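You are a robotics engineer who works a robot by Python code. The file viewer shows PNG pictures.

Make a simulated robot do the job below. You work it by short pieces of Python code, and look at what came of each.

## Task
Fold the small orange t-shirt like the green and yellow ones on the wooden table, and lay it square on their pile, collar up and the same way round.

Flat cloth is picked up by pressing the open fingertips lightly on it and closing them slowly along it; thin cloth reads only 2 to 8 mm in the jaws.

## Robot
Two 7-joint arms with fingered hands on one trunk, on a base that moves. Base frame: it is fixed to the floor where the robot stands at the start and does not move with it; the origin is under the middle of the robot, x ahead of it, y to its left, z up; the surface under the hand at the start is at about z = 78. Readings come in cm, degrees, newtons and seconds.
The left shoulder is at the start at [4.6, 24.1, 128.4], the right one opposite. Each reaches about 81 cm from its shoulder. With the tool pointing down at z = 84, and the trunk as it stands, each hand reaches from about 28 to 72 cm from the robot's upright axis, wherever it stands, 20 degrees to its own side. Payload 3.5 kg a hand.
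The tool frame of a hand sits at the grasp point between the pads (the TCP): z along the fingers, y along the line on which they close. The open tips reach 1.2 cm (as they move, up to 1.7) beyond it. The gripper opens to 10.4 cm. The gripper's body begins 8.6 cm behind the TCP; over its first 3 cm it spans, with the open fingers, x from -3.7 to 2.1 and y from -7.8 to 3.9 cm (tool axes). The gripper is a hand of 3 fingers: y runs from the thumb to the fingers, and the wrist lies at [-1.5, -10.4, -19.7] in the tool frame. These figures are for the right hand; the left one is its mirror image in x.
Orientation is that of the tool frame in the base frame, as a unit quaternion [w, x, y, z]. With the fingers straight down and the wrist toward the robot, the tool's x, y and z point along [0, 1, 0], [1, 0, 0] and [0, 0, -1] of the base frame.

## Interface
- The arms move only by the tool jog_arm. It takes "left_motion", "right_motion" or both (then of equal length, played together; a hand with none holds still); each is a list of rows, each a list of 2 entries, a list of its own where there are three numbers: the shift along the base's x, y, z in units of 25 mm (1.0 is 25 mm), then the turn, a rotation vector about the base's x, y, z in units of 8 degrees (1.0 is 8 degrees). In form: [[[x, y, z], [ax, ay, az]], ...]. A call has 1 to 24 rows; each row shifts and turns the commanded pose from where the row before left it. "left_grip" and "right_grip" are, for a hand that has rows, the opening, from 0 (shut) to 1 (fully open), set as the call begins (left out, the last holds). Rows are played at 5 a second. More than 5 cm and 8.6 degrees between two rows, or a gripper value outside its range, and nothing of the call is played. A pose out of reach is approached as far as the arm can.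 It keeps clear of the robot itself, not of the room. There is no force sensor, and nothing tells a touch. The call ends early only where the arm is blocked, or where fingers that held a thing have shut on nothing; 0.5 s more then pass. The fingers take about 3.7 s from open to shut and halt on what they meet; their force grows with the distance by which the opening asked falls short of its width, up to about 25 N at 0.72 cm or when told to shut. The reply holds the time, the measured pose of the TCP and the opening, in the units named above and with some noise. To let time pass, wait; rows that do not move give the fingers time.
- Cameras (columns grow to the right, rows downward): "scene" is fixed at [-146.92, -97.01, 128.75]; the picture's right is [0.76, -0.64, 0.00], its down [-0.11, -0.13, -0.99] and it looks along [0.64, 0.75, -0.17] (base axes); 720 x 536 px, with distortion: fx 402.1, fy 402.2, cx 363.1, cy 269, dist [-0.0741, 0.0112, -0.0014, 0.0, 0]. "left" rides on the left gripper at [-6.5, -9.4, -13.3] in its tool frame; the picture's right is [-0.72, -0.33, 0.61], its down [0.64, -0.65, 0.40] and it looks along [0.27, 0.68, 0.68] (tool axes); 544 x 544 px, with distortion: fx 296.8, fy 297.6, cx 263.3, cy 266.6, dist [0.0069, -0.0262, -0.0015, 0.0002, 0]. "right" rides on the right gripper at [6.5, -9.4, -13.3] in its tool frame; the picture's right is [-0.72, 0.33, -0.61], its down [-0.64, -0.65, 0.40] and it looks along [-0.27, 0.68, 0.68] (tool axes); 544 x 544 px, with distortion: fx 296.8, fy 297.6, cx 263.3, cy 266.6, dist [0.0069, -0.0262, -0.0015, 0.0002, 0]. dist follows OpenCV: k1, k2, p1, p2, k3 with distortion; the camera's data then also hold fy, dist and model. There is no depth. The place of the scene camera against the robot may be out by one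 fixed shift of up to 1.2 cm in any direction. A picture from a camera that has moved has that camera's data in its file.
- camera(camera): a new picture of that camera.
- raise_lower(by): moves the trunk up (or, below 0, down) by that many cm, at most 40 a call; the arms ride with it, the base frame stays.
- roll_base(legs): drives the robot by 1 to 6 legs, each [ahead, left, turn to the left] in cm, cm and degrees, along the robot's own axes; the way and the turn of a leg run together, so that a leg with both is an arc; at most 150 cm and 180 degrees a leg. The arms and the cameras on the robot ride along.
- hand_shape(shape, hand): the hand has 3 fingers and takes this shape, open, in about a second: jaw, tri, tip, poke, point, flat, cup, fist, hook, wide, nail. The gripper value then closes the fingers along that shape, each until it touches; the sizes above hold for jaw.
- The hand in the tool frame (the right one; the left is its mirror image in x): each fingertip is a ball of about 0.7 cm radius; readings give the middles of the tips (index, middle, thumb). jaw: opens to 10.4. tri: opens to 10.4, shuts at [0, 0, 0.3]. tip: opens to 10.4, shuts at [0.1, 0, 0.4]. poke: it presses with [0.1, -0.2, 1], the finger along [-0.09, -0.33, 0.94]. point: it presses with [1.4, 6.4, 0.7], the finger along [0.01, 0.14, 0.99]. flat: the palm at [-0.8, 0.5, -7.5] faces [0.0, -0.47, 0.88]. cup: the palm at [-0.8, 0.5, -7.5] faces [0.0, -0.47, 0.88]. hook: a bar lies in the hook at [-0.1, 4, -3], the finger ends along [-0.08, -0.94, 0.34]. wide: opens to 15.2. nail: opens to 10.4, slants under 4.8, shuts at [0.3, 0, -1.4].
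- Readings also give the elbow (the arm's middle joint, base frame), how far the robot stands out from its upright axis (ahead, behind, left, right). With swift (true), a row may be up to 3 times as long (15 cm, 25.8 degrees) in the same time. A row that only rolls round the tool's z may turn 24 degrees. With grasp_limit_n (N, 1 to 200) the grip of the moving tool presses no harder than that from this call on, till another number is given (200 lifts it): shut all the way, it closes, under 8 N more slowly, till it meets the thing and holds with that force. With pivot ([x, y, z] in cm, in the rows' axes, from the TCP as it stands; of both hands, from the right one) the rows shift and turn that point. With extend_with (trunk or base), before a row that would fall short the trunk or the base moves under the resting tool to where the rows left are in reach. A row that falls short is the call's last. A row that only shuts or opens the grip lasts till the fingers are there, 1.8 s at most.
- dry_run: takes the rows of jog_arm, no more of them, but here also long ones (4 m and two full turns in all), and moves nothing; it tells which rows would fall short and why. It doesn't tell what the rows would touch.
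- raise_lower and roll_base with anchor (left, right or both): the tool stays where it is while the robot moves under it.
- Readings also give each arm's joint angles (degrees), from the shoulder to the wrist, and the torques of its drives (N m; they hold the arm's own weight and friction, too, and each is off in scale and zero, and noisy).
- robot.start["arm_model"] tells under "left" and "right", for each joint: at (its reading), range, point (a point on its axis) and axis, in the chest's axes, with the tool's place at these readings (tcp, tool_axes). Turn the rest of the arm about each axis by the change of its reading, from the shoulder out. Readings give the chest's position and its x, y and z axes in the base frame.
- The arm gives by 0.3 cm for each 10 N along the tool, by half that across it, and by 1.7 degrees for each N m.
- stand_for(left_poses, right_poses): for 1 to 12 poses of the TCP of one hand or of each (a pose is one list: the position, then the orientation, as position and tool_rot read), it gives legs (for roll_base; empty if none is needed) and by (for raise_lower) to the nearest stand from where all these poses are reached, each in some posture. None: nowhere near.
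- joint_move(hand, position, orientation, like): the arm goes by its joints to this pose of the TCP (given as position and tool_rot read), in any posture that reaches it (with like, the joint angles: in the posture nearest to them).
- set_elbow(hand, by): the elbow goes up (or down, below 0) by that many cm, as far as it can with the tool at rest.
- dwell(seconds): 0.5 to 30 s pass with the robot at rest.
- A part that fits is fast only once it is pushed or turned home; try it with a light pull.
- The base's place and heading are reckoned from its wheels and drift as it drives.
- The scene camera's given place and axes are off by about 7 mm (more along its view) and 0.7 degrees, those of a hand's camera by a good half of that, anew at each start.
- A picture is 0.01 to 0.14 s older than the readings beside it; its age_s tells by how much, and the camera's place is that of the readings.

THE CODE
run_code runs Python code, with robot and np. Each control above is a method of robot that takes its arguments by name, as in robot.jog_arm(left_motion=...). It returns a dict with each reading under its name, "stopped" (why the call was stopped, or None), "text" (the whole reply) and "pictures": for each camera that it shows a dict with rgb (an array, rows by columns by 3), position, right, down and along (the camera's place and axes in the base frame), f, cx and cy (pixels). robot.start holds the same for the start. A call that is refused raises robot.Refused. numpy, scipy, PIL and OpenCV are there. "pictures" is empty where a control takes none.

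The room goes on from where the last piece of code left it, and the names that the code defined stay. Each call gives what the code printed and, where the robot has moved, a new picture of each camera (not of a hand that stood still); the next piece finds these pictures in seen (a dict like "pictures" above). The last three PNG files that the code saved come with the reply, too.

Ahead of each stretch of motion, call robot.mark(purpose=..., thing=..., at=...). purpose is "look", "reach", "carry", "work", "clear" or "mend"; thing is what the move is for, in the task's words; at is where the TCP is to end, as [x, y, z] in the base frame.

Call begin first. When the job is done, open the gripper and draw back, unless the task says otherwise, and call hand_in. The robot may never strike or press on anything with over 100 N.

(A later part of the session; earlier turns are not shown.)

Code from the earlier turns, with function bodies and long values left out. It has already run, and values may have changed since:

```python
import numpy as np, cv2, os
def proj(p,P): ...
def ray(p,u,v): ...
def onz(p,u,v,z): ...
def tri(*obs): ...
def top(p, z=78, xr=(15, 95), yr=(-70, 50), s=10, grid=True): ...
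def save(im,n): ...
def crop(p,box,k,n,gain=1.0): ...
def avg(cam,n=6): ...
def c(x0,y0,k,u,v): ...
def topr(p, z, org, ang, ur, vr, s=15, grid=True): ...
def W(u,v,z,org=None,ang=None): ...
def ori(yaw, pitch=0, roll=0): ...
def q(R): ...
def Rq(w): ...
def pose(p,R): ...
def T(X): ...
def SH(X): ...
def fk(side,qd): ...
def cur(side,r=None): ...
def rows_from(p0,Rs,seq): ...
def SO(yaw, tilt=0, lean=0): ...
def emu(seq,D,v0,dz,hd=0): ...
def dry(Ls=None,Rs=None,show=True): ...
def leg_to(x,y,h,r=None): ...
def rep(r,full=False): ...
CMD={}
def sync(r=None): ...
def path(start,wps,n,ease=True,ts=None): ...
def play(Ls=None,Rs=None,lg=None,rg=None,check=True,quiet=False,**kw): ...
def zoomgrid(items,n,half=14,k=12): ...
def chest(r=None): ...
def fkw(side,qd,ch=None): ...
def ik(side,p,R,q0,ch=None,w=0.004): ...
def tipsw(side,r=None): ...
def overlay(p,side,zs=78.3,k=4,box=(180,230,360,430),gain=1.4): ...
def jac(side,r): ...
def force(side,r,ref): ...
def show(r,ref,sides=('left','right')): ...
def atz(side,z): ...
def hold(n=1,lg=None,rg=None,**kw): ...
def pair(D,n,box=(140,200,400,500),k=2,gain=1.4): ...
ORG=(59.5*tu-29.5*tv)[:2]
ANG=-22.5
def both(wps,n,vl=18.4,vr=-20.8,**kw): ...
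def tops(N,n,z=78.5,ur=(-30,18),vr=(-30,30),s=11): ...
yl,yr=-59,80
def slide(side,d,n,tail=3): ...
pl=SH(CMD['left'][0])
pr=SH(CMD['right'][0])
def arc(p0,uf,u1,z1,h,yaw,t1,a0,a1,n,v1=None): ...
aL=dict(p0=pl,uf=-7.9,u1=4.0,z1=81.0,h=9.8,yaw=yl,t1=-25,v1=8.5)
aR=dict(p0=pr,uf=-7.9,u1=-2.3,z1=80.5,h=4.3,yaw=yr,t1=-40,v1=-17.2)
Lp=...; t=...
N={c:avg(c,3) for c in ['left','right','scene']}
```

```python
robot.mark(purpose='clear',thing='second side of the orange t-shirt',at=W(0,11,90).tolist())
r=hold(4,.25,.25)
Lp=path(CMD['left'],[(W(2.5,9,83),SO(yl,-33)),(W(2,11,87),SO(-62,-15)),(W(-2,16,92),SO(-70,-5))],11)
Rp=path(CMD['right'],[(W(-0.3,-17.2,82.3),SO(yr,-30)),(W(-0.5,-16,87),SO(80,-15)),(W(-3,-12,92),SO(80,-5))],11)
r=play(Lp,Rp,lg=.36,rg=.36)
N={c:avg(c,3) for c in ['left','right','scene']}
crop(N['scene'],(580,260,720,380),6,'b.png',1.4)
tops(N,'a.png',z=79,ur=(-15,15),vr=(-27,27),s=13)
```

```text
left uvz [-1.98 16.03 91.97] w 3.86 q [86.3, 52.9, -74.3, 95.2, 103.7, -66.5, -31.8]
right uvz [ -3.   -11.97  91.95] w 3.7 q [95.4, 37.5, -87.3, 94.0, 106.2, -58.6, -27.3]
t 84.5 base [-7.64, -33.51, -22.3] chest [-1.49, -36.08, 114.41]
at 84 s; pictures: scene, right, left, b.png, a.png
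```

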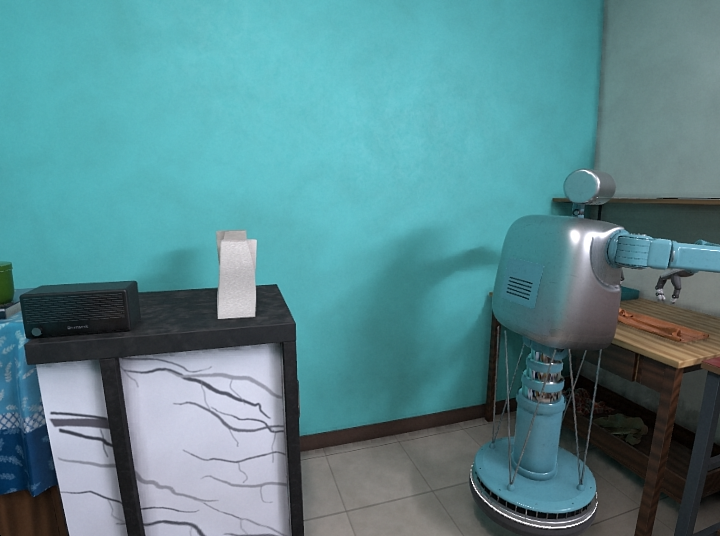

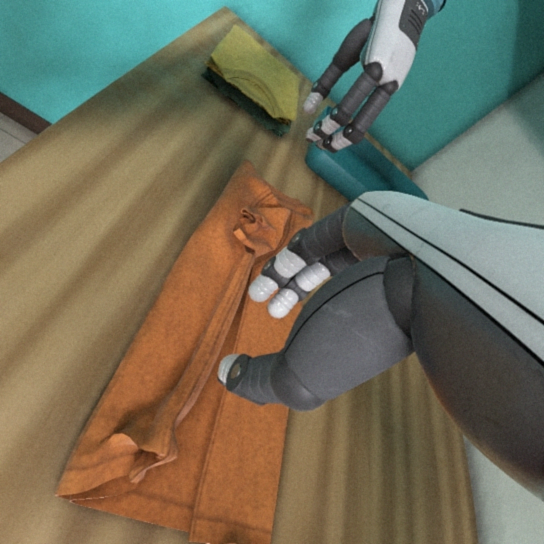

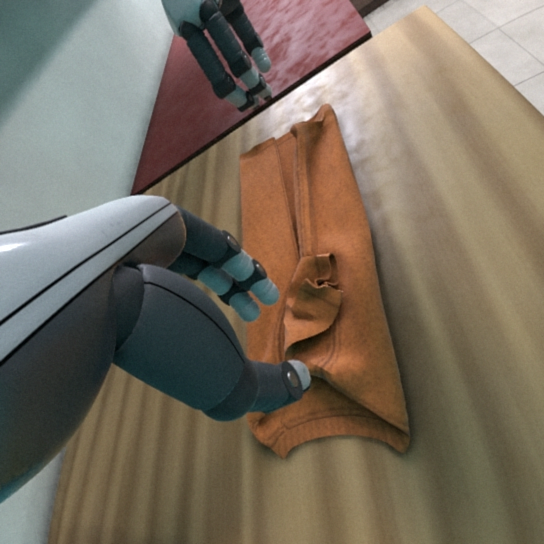

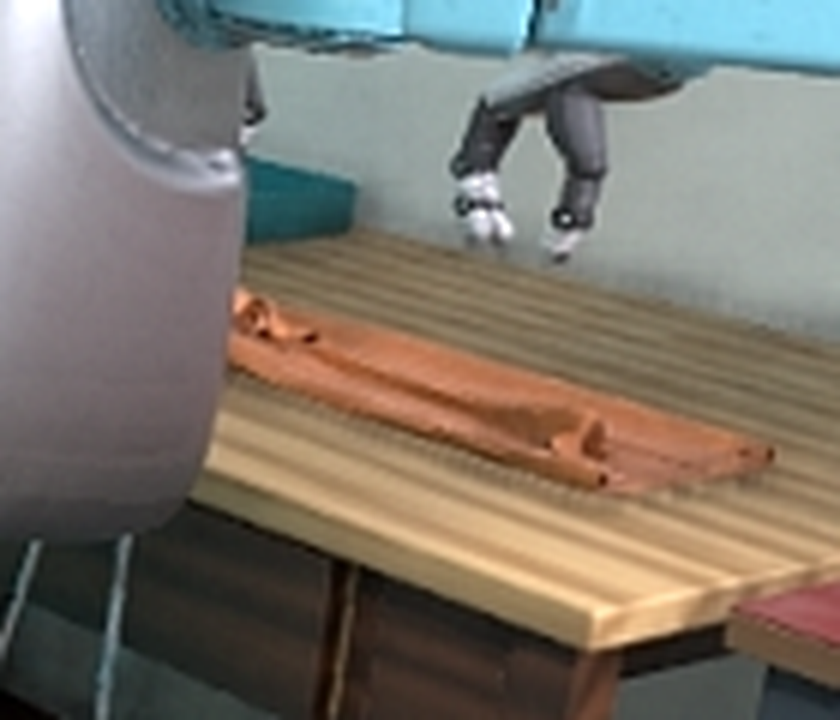

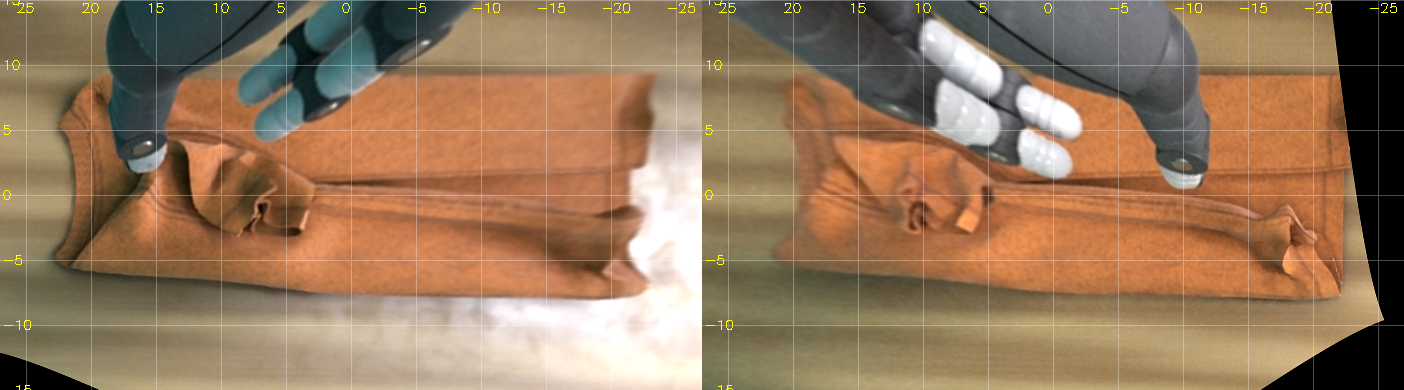

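```python
N={c:avg(c,8) for c in ['left','right']}
crop(N['left'],(230,220,430,470),5,'a.png',1.6)
crop(N['right'],(190,150,330,290),7,'b.png',1.4)
crop(N['right'],(40,380,240,544),5,'c.png',1.4)
```

```text
at 84 s; pictures: a.png, b.png, c.png
```

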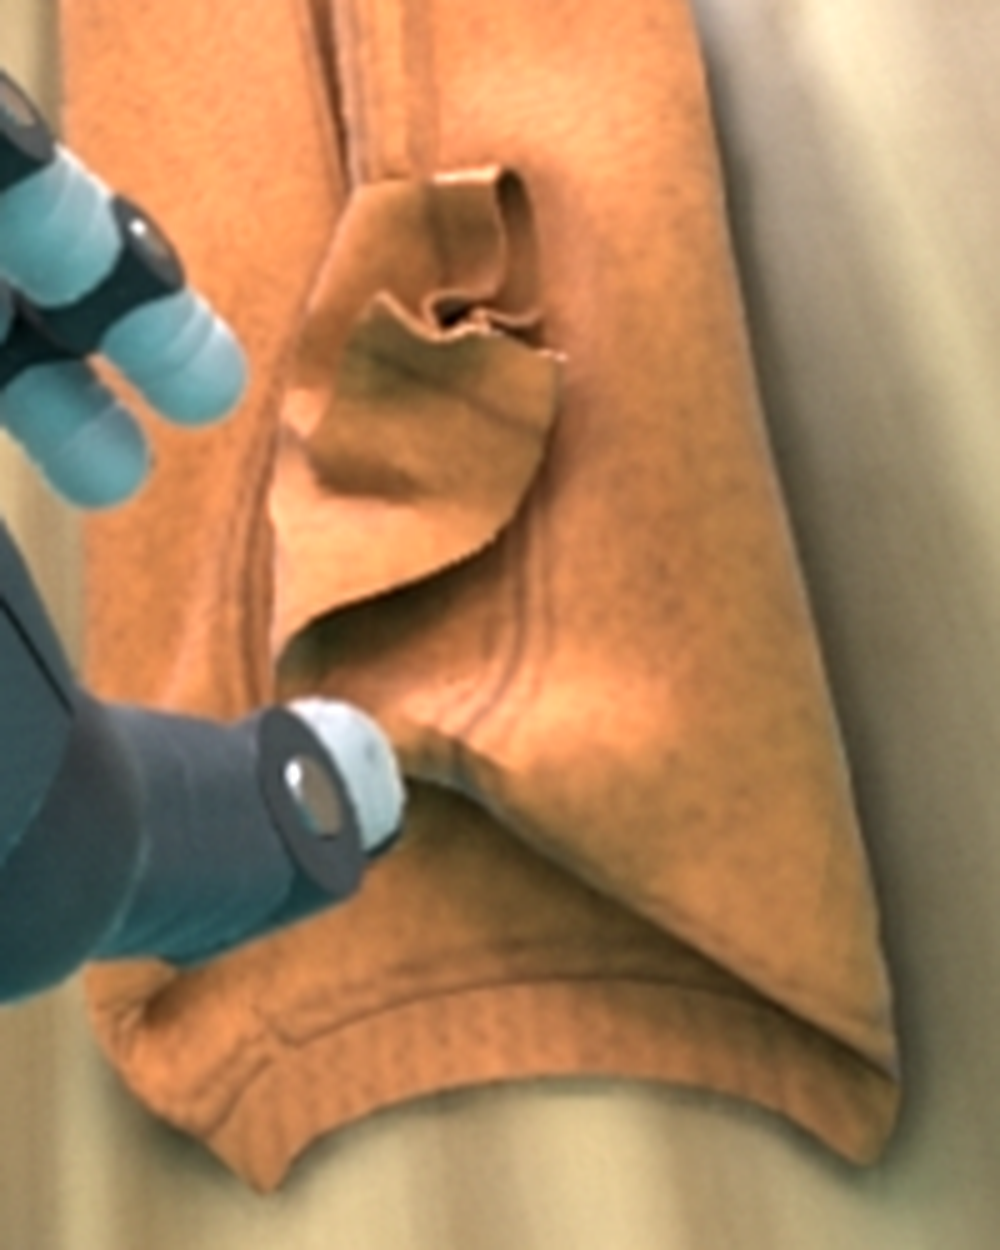

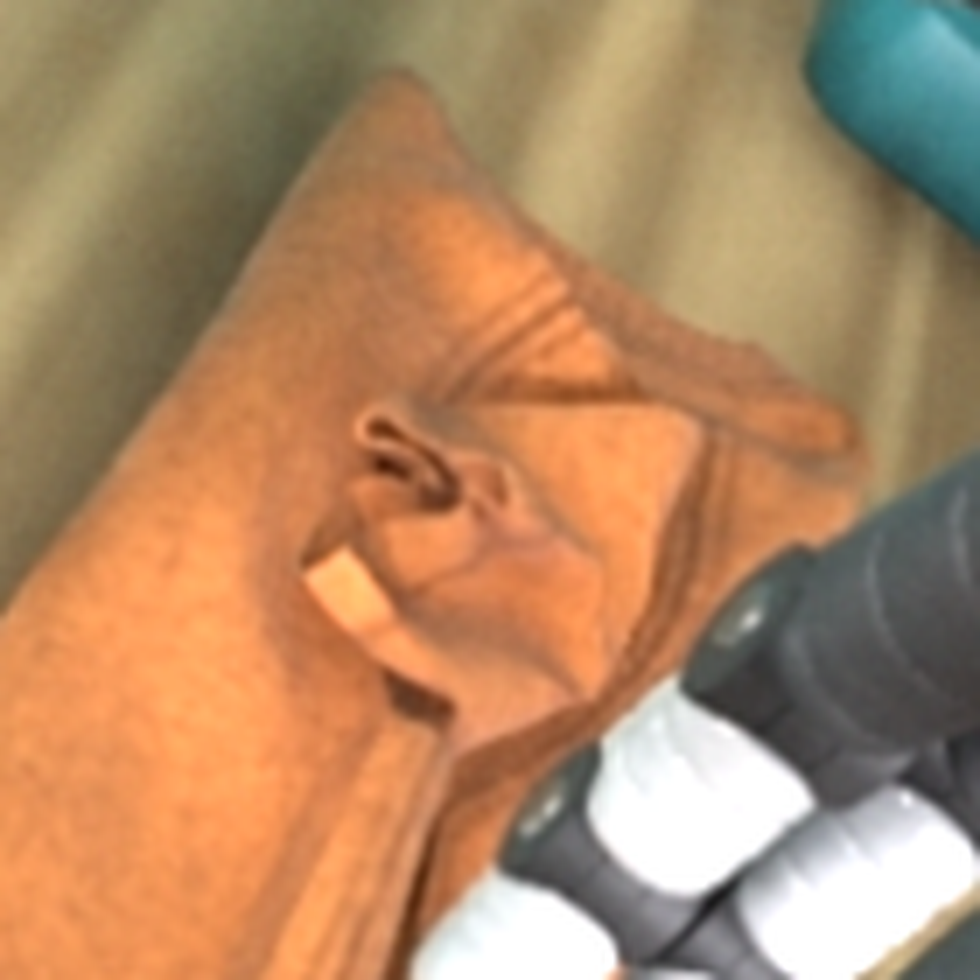

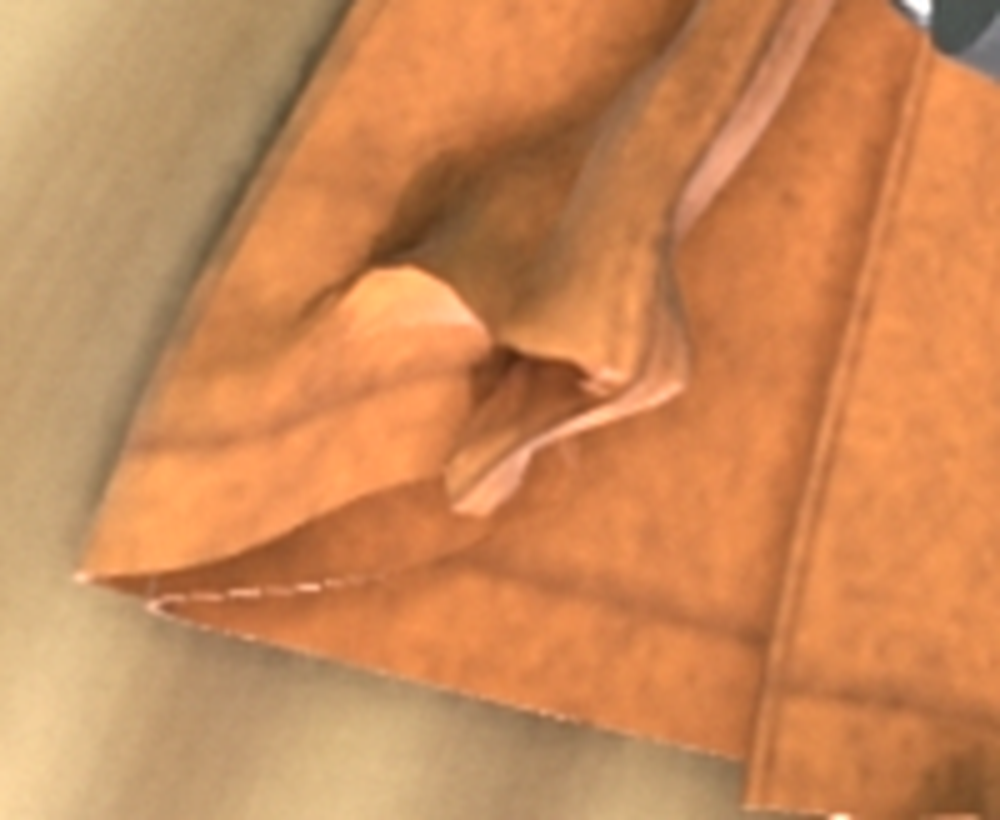

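```python
def fix(p,cam):
    p=dict(p)
    if cam in('left','right') and not p.get('fixed'):
        dx,dy={'left':(.14,.31),'right':(-.02,.08)}[cam]
        p['position']=(np.array(p['position'])-dx*np.array(p['right'])-dy*np.array(p['down'])).tolist(); p['fixed']=True
    return p
_avg=avg
def avg(cam,n=6): return fix(_avg(cam,n),cam)
N={c:fix(N[c],c) for c in N}
def cc(x0,y0,k,u,v): return (x0+(u+.5)/k-.5,y0+(v+.5)/k-.5)
for n,l,rr in [('cuff bottom corner',(505,168),(308,572)),('cuff top corner',(562,355),(362,420)),('pleat',(378,295),(505,470)),('armpit',(355,190),(450,745)),('seam top',(440,735),(562,285)),('collar near',(868,1162),(400,70)),('collar far',(268,1192),(755,345))]:
    X,e=tri((N['left'],*cc(230,220,5,*l)),(N['right'],*cc(190,150,7,*rr))); print(n,SH(X),e)
crop(N['left'],(230,90,370,190),7,'a.png',1.3)
# height by plane sweep
def sweep(N,ur,vr,zs,s=5,win=9):
    best=None
    C=[]
    for z in zs:
        a,b=[topr(N[c],z,ORG,ANG,ur,vr,s,grid=False).astype(np.float32) for c in ['left','right']]
        def nrm(x):
            g=np.log(x[...,0]+10); g=g-cv2.GaussianBlur(g,(0,0),4); return g
        a,b=nrm(a),nrm(b); f=lambda x:cv2.GaussianBlur(x,(0,0),win/2)
        C.append(f(a*b)/np.sqrt(f(a*a)*f(b*b)+1e-10))
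    C=np.array(C); return np.array(zs)[C.argmax(0)],C.max(0)
ims=[np.hstack([topr(N[c],z,ORG,ANG,(-11,11),(-26,25),13) for c in ['left','right']]) for z in (78.5,79.5,80.5)]
save(np.vstack(ims),'b.png')
```

```text
cuff bottom corner [-3.3   4.68 80.86] [0.02, 0.02]
cuff top corner [-3.38  9.04 80.55] [0.08, 0.08]
pleat [-0.93  7.68 82.64] [0.17, 0.17]
armpit [ 0.28  3.39 80.36] [0.02, 0.02]
seam top [-0.18 15.66 80.95] [0.25, 0.25]
collar near [-4.72 22.5  78.34] [0.07, 0.07]
collar far [ 6.   22.23 78.05] [0.02, 0.02]
at 84 s; pictures: a.png, b.png
```

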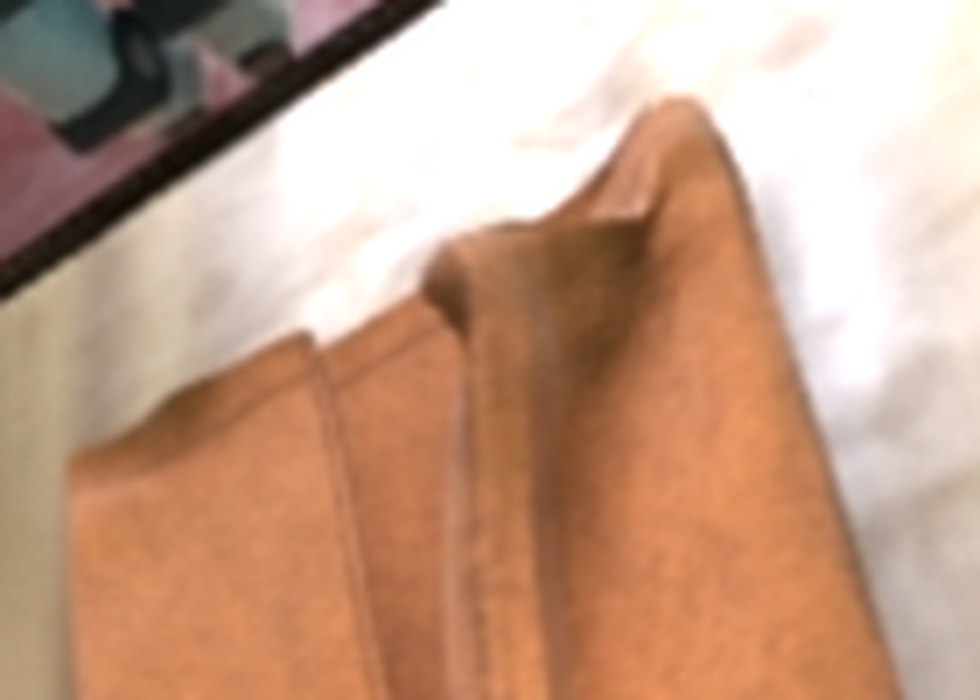

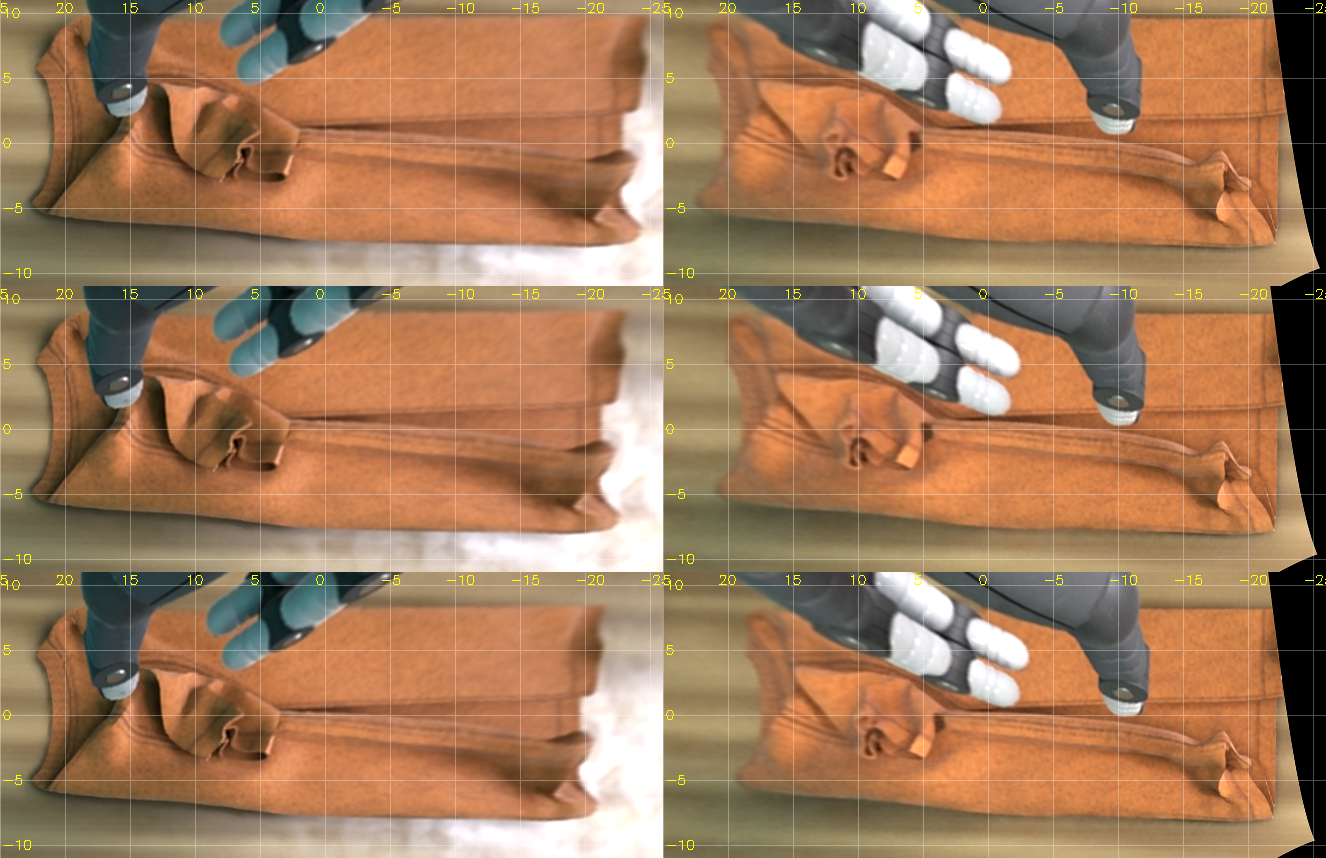

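```python
robot.mark(purpose='mend',thing='turned-back cuff and puckered hem corner of the orange t-shirt',at=W(7.5,7.5,80.6).tolist())
Lw=[(W(-6.8,8.5,84.5),SO(-85,0)),(W(-6.5,7,81.3),SO(-88,0))]
Rw=[(W(-6.3,-15,84.5),SO(80,0)),(W(-6,-15.8,80.7),SO(80,0))]
Lw2=[(W(-2,7,81.0),SO(-88,0)),(W(3,7.2,80.8),SO(-88,0)),(W(7.3,7.6,80.5),SO(-88,0))]
Rw2=[(W(-3.5,-17.5,80.3),SO(80,0)),(W(-1,-19.3,80.0),SO(80,0)),(W(1.5,-21,79.8),SO(80,0))]
d=dry(Lw+Lw2,Rw+Rw2)
assert 'every row' in d['text']
r=play(path(CMD['left'],Lw,9),path(CMD['right'],Rw,9),lg=.25,rg=.15)
M={c:avg(c,1) for c in ['left','right']}
r=play(path(CMD['left'],Lw2,15),path(CMD['right'],Rw2,15))
N={c:avg(c,3) for c in ['left','right','scene']}
save(np.hstack([M['left']['rgb'],M['right']['rgb']]),'a.png')
crop(N['scene'],(580,260,720,380),6,'b.png',1.4)
```

```text
every row is in reach
left uvz [-6.48  7.   81.29] w 2.67 q [76.0, 43.4, -80.9, 99.2, 94.8, -55.1, -41.3]
right uvz [ -6.   -15.78  80.68] w 1.46 q [83.6, 45.9, -93.2, 102.0, 93.5, -44.1, -30.9]
t 86.8 base [-7.64, -33.51, -22.3] chest [-1.49, -36.08, 114.32]
left uvz [ 7.26  7.55 80.56] w 2.67 q [80.6, 19.9, -75.4, 47.1, 106.2, -67.8, -71.2]
right uvz [  1.45 -20.97  79.85] w 1.46 q [81.7, 41.7, -87.8, 78.9, 108.5, -51.9, -54.9]
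t 90.3 base [-7.64, -33.51, -22.3] chest [-1.53, -36.08, 114.4]
at 90 s; pictures: scene, right, left, a.png, b.png
```

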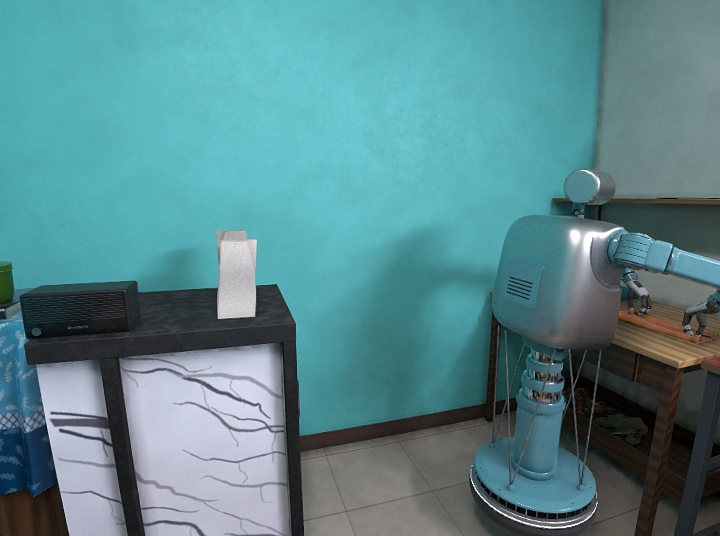

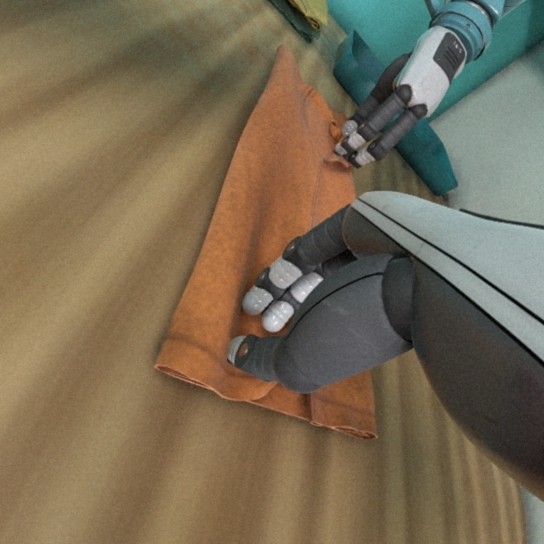

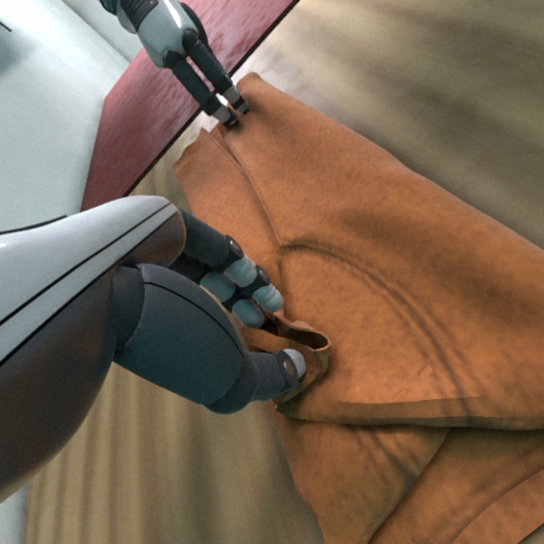

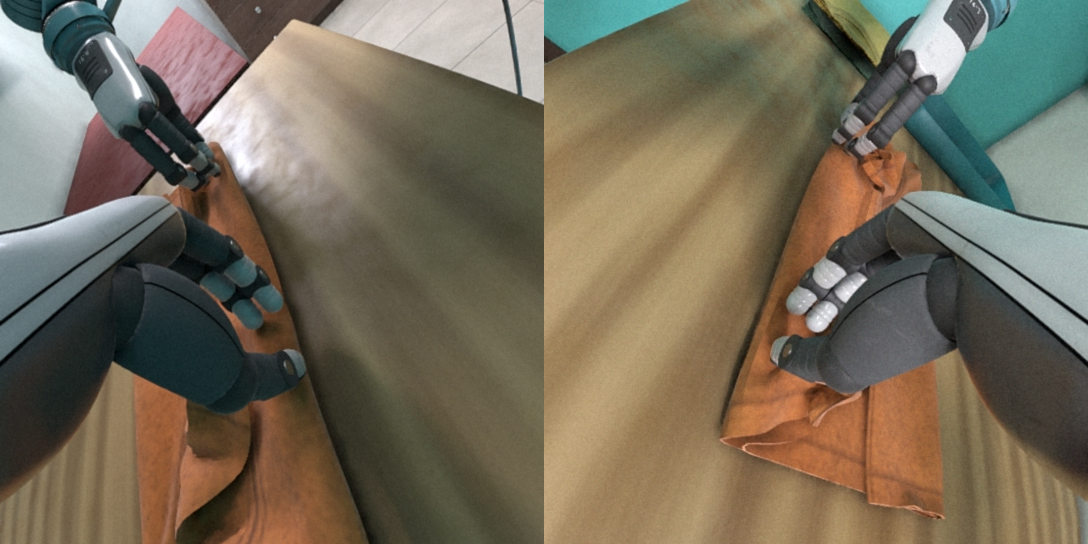

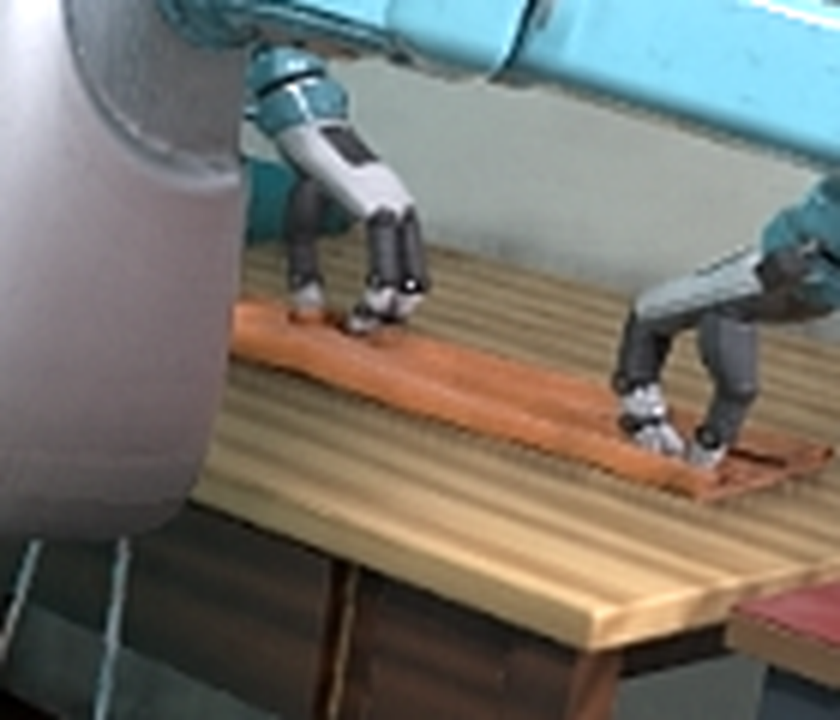

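```python
robot.mark(purpose='reach',thing='hem of the orange t-shirt, for the cross fold',at=W(-2,-20,79.4).tolist())
Lw=[(W(8,7.6,82.5),SO(-88,3)),(W(5,9,88),SO(-80,0)),(W(0,12,92),SO(-75,0))]
Rw=[(W(1.6,-21,82),SO(80,0)),(W(1.5,-21.5,87),SO(82,0)),(W(1,-22,91),SO(85,0))]
r=play(path(CMD['left'],Lw,10),path(CMD['right'],Rw,10),lg=.36,rg=.36)
N={c:avg(c,5) for c in ['left','right','scene']}
ims=[np.hstack([topr(N[c],z,ORG,ANG,(-11,16),(-28,23),13) for c in ['left','right']]) for z in (78.5,79.5)]
save(np.vstack(ims),'a.png')
crop(N['scene'],(580,260,720,380),6,'b.png',1.4)
```

```text
left uvz [-3.000e-02  1.203e+01  9.202e+01] w 3.75 q [87.7, 46.9, -75.8, 93.0, 101.6, -63.6, -34.5]
right uvz [  0.96 -21.96  91.01] w 3.59 q [92.4, 45.5, -83.7, 84.4, 113.0, -65.2, -52.4]
t 92.8 base [-7.64, -33.51, -22.3] chest [-1.5, -36.09, 114.36]
at 93 s; pictures: scene, right, left, a.png, b.png
```

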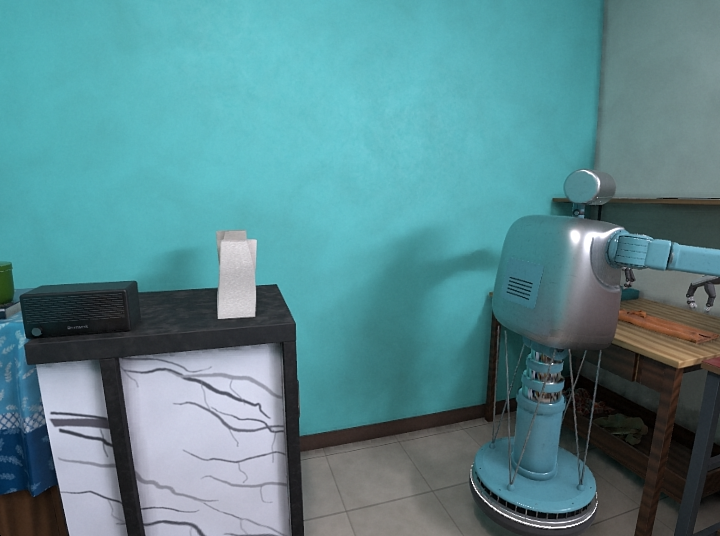

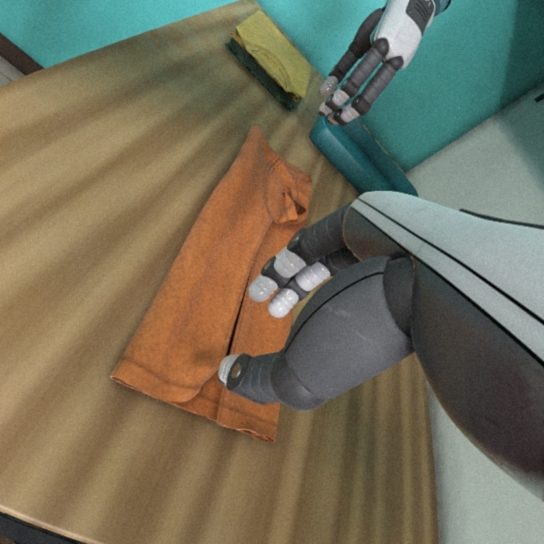

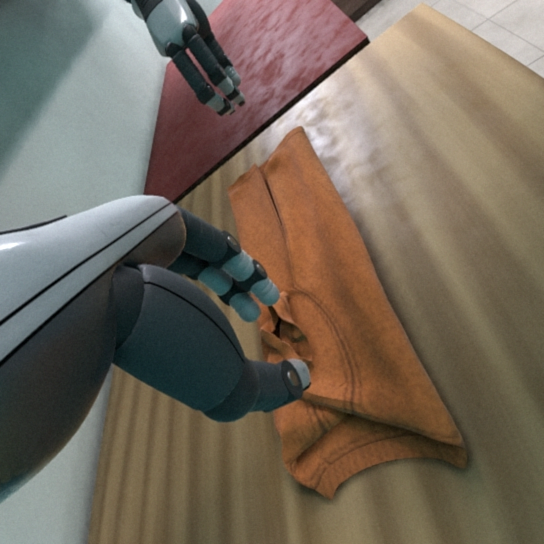

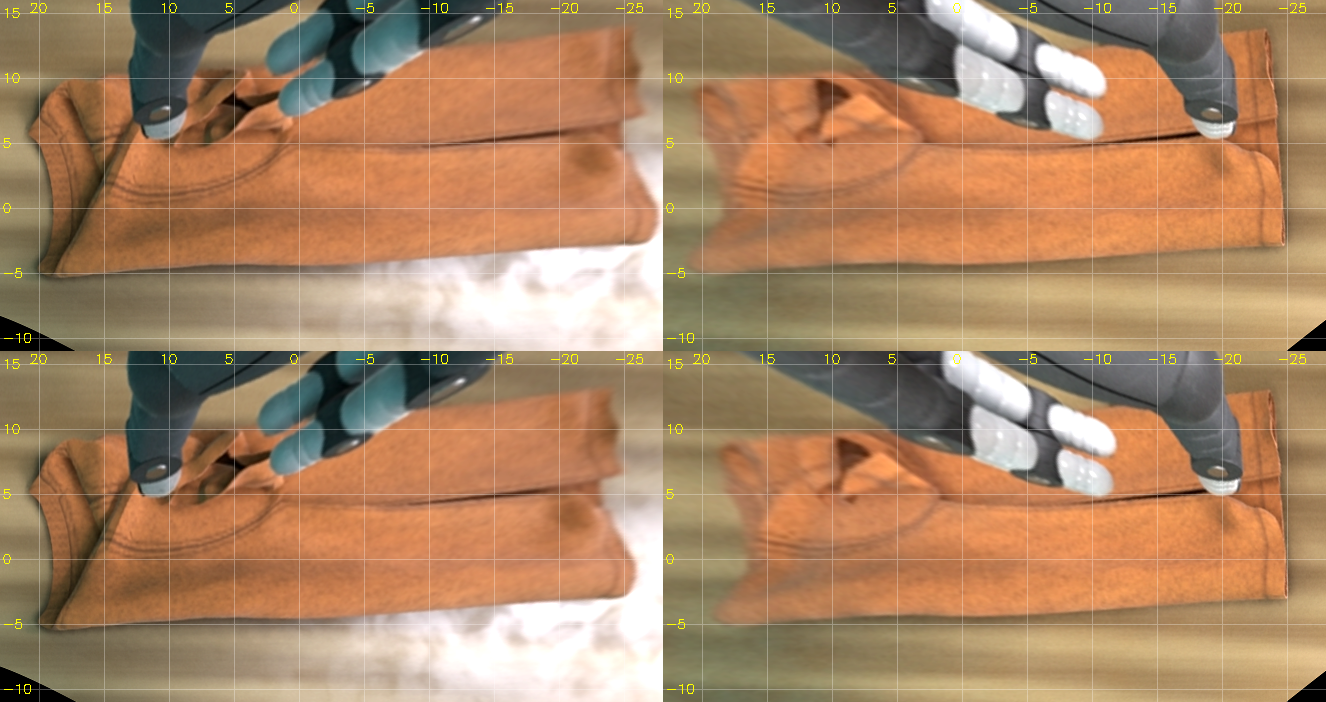

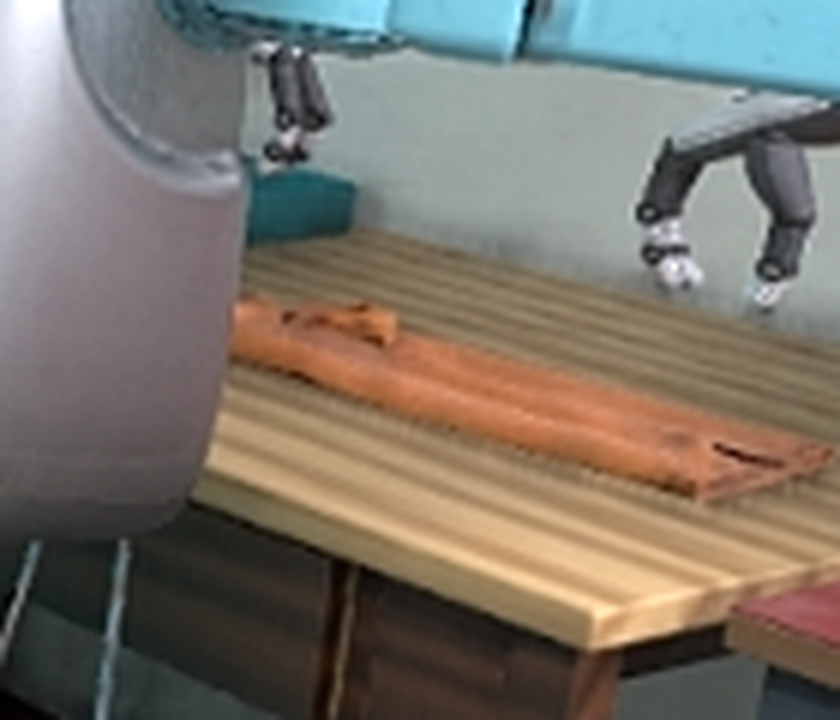

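```python
robot.mark(purpose='mend',thing='near side fold of the orange t-shirt, to widen it to the pile',at=W(3,14.3,79.6).tolist())
Lw=[(W(3,14.3,85),SO(-12,-1)),(W(3,14.3,81.5),SO(-3,-1))]
Rw=[(W(4.3,-6,85),SO(18,-1)),(W(4.3,-5.5,81.5),SO(8,-1))]
r=play(path(CMD['left'],Lw,14),path(CMD['right'],Rw,14),lg=.62,rg=.62); ref=r
r=play(path(CMD['left'],[atz('left',79.9)],4),path(CMD['right'],[atz('right',79.9)],4),quiet=True,check=False); show(r,ref)
r=play(path(CMD['left'],[atz('left',79.55)],2),path(CMD['right'],[atz('right',79.55)],2),quiet=True,check=False); show(r,ref)
N={c:avg(c,2) for c in ['left','right']}
tops(N,'a.png',z=79,ur=(-11,16),vr=(-28,23),s=13)
```

```text
left uvz [ 3.03 14.3  81.51] w 6.18 q [77.4, 44.1, -83.9, 103.5, 39.3, -65.5, 64.8]
right uvz [ 4.31 -5.42 81.47] w 6.32 q [89.7, 15.2, -99.6, 86.6, 44.2, -65.5, 77.7]
t 96.0 base [-7.64, -33.51, -22.3] chest [-1.53, -36.06, 114.48]
  left cmd z 79.90 z 79.92 F [ 0.7 -0.3 -0.3] tips [[-0.48, 3.89, 0.44], [1.08, 3.97, 0.33], [-0.03, -4.05, 0.28]] w 6.18
  right cmd z 79.90 z 79.86 F [-2.8 -1.3  2.2] tips [[0.6, 3.91, 0.41], [-1.1, 3.87, 0.39], [-0.05, -3.99, 0.29]] w 6.32
  left cmd z 79.55 z 79.63 F [ 0.1 -0.2  2.1] tips [[-0.48, 3.89, 0.44], [1.08, 3.97, 0.33], [-0.03, -4.05, 0.28]] w 6.21
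  right cmd z 79.55 z 79.65 F [-2.7 -1.1  4.4] tips [[0.6, 3.91, 0.41], [-1.1, 3.87, 0.39], [-0.05, -3.99, 0.29]] w 6.32
at 98 s; pictures: scene, right, left, a.png
```

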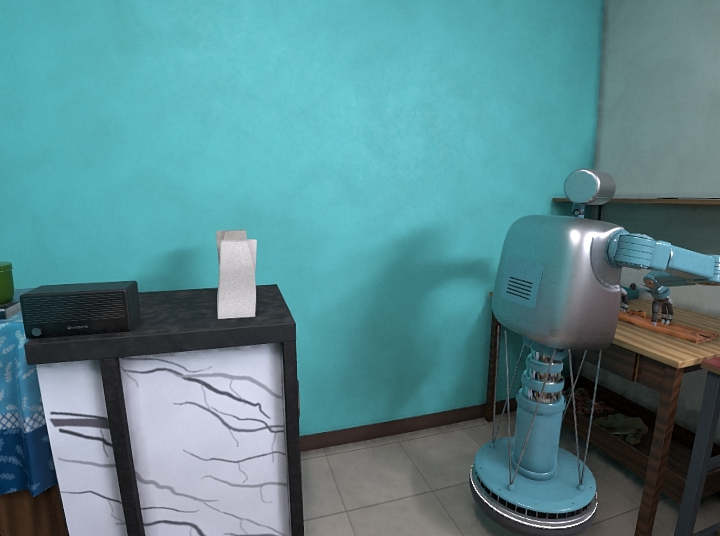

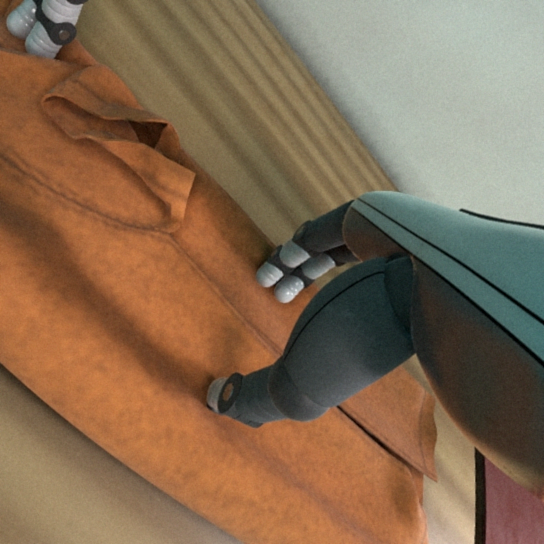

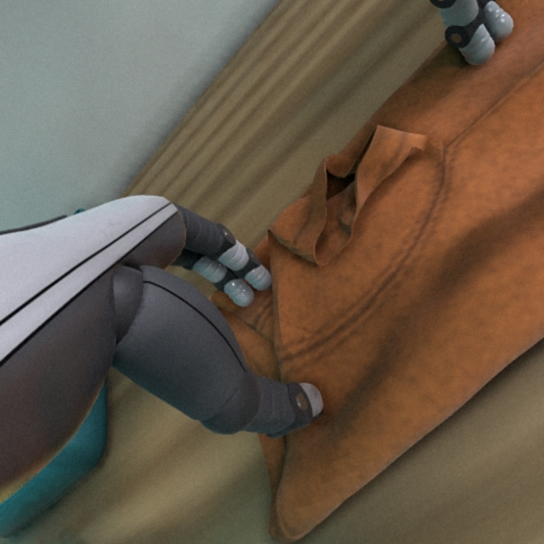

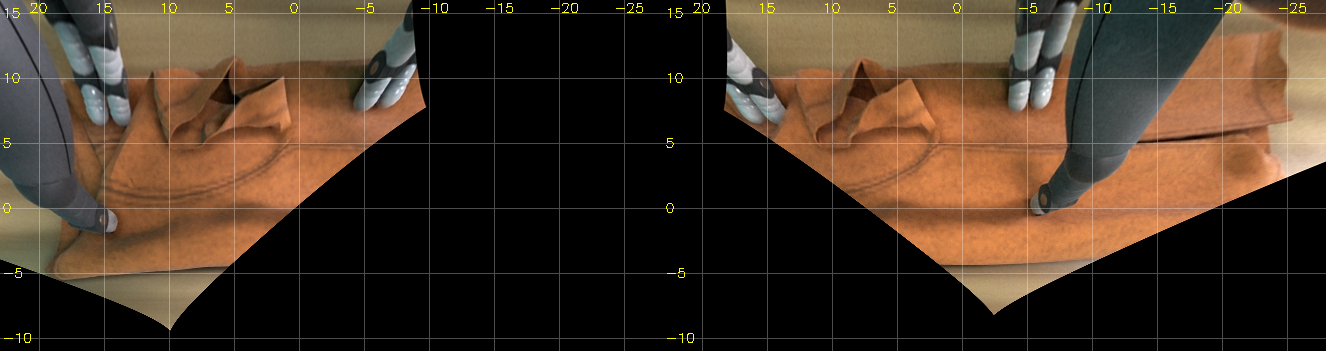

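```python
r=play(slide('left',-2.0,7,1),slide('right',-2.0,7,1),lg=1,rg=1,check=False); show(r,ref)
N={c:avg(c,2) for c in ['left','right']}
tops(N,'a.png',z=79,ur=(-11,16),vr=(-28,23),s=13)
```

```text
left uvz [ 1.02 14.37 79.59] w 9.64 q [75.5, 45.8, -86.1, 107.0, 35.4, -64.9, 68.6]
right uvz [ 2.26 -5.77 79.62] w 9.61 q [88.2, 16.8, -101.7, 91.2, 40.4, -66.1, 82.3]
t 99.7 base [-7.64, -33.51, -22.3] chest [-1.53, -36.08, 114.4]
  left cmd z 79.55 z 79.59 F [ 1.5 -1.7  1. ] tips [[-0.6, 5.88, 0.31], [1.04, 5.89, 0.42], [-0.07, -5.91, 0.16]] w 9.64
  right cmd z 79.55 z 79.62 F [ 0.7 -0.1  1.1] tips [[0.65, 6.06, 0.21], [-1.08, 5.9, 0.44], [0.01, -6.01, 0.09]] w 9.61
at 102 s; pictures: scene, right, left, a.png
```

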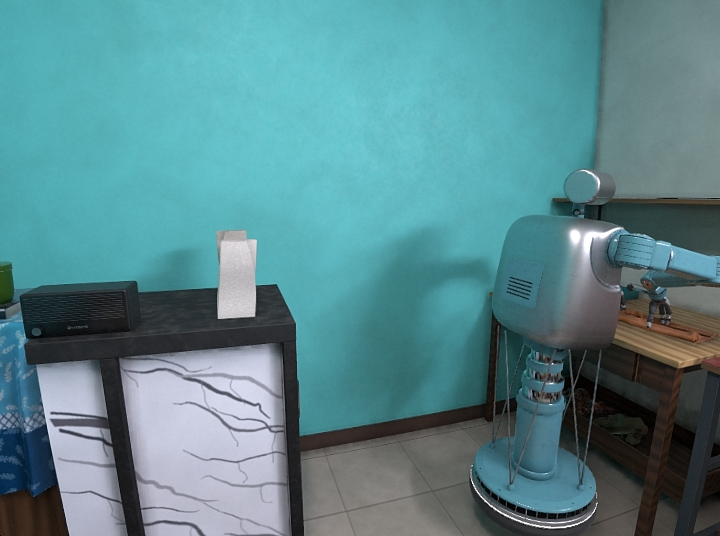

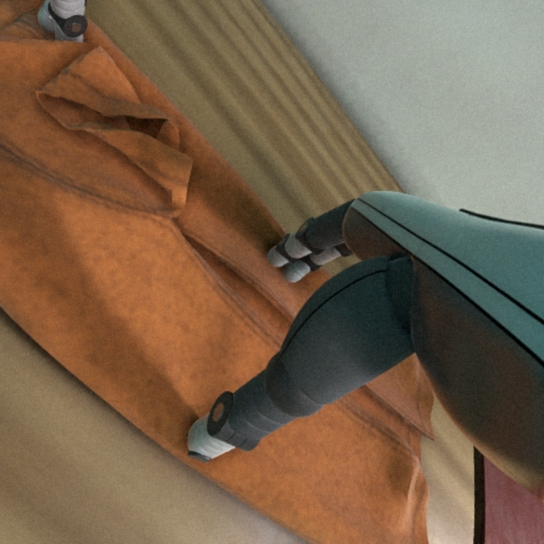

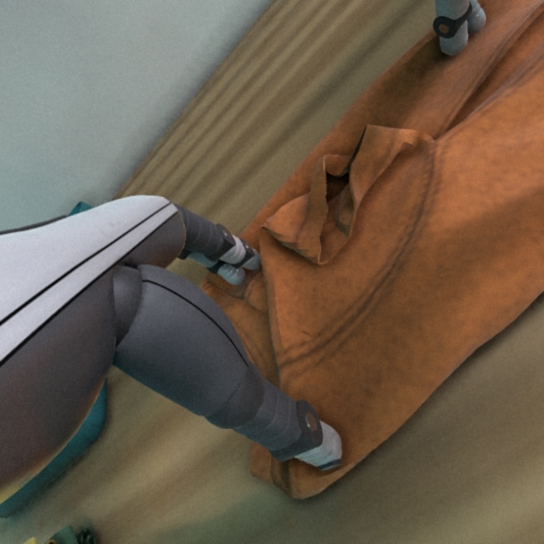

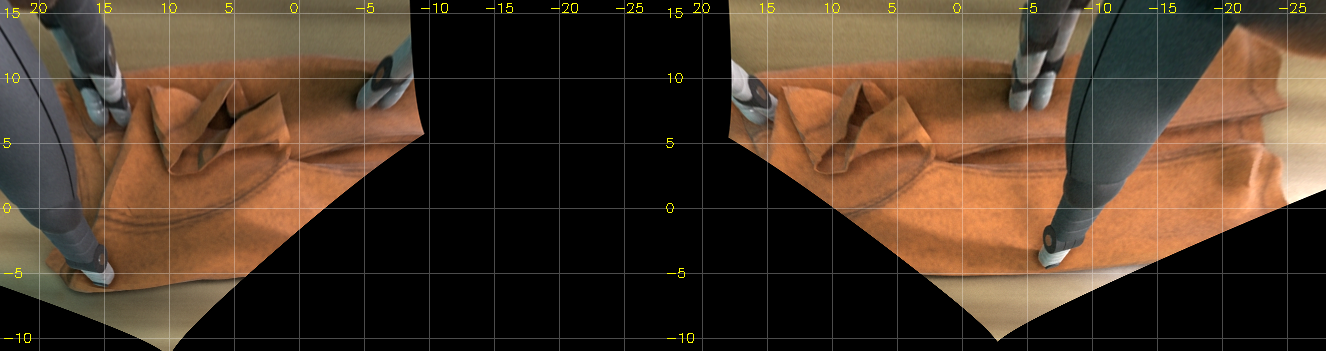

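```python
N={c:avg(c,6) for c in ['left','right']}
crop(N['left'],(250,105,450,285),4,'a.png',1.5); crop(N['right'],(20,35,220,235),4,'b.png',1.4)
for n,l,rr in [('top corner',(262,226),(100,46)),('front lip',(320,263),(38,92)),('back lip',(325,156),(170,119)),('bottom corner',(367,125),(192,156)),('near corner',(425,135),(178,208)),('armpit',(437,142),(174,219))]:
    X,e=tri((N['left'],*l),(N['right'],*rr)); print(n,SH(X),e)
```

```text
top corner [ 5.9  10.95 81.75] [0.05, 0.05]
front lip [ 1.56  9.76 80.76] [0.1, 0.1]
back lip [ 5.41  5.65 82.43] [0.03, 0.03]
bottom corner [ 4.41  3.35 82.71] [0.04, 0.04]
near corner [ 2.55  1.9  81.28] [0.07, 0.07]
armpit [ 2.25  1.67 80.73] [0.13, 0.13]
at 109 s; pictures: a.png, b.png
```

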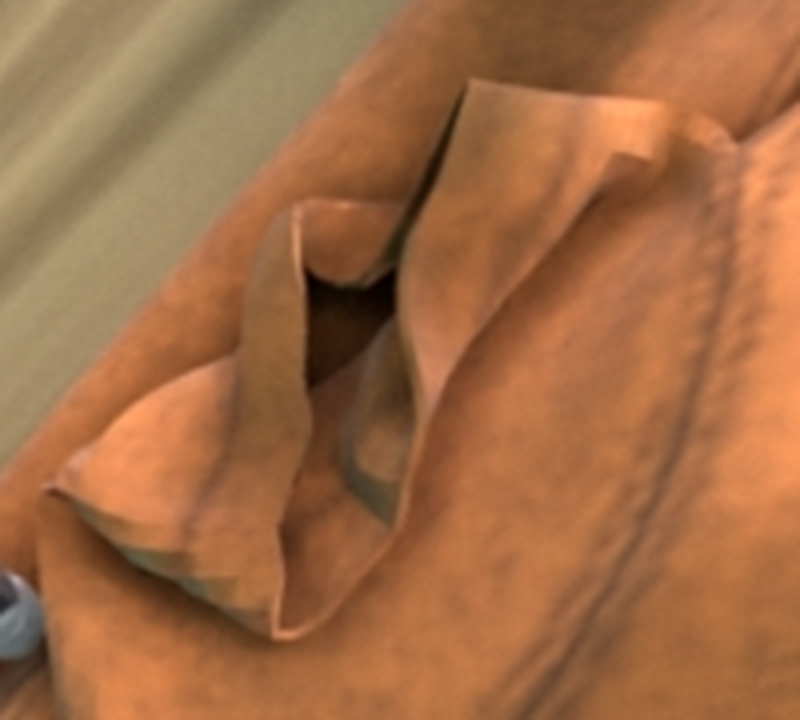

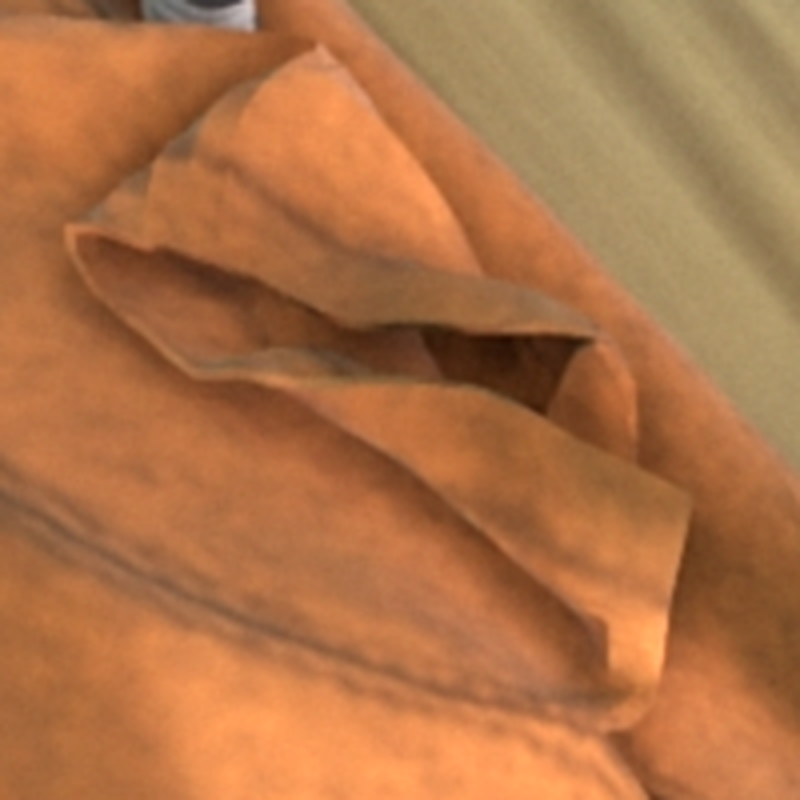

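```python
robot.mark(purpose='mend',thing='curled cuff of the orange t-shirt, to pat it flat',at=W(4.6,6.6,80).tolist())
Lw=[(W(1.2,14.3,83.5),SO(-5,0)),(W(3,10.5,86.5),SO(-45,0)),(W(4.6,6.6,84.5),SO(-78,0))]
Rw=[(W(2.4,-6,83.5),SO(10,0)),(W(5,-13,88),SO(50,0)),(W(7.5,-20,88),SO(88,0))]
Lp=path(CMD['left'],Lw,15); Rp=path(CMD['right'],Rw,15)
r=play(Lp[:3],Rp[:3],quiet=True)
r=play(Lp[3:],Rp[3:],lg=.3,rg=.36); ref=r
M={c:avg(c,3) for c in ['left','right']}
r=play(path(CMD['left'],[atz('left',80.0)],6)); show(r,ref,['left'])
N={c:avg(c,3) for c in ['left','right','scene']}
save(np.hstack([M['right']['rgb'],N['right']['rgb']]),'a.png')
crop(N['scene'],(580,260,720,380),6,'b.png',1.4)
```

```text
left uvz [ 4.63  6.57 84.49] w 2.97 q [84.0, 31.2, -81.1, 72.4, 102.5, -57.7, -46.3]
right uvz [  7.46 -19.96  87.96] w 3.67 q [90.8, 28.9, -83.7, 55.4, 116.3, -70.4, -68.4]
t 114.1 base [-7.64, -33.51, -22.3] chest [-1.53, -36.08, 114.44]
left uvz [ 4.64  6.56 80.01] w 3.0 q [79.1, 29.2, -80.7, 68.1, 101.5, -54.8, -50.7]
right uvz [  7.46 -19.95  87.97] w 3.67 q [90.9, 28.9, -83.7, 55.4, 116.3, -70.4, -68.3]
t 115.7 base [-7.64, -33.51, -22.3] chest [-1.54, -36.08, 114.44]
  left cmd z 80.00 z 80.01 F [-1.   1.8  2.7] tips [[-0.58, 2.32, 0.39], [1.06, 2.28, 0.41], [0.02, -2.28, 0.25]] w 3.0
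at 116 s; pictures: scene, right, left, a.png, b.png
```

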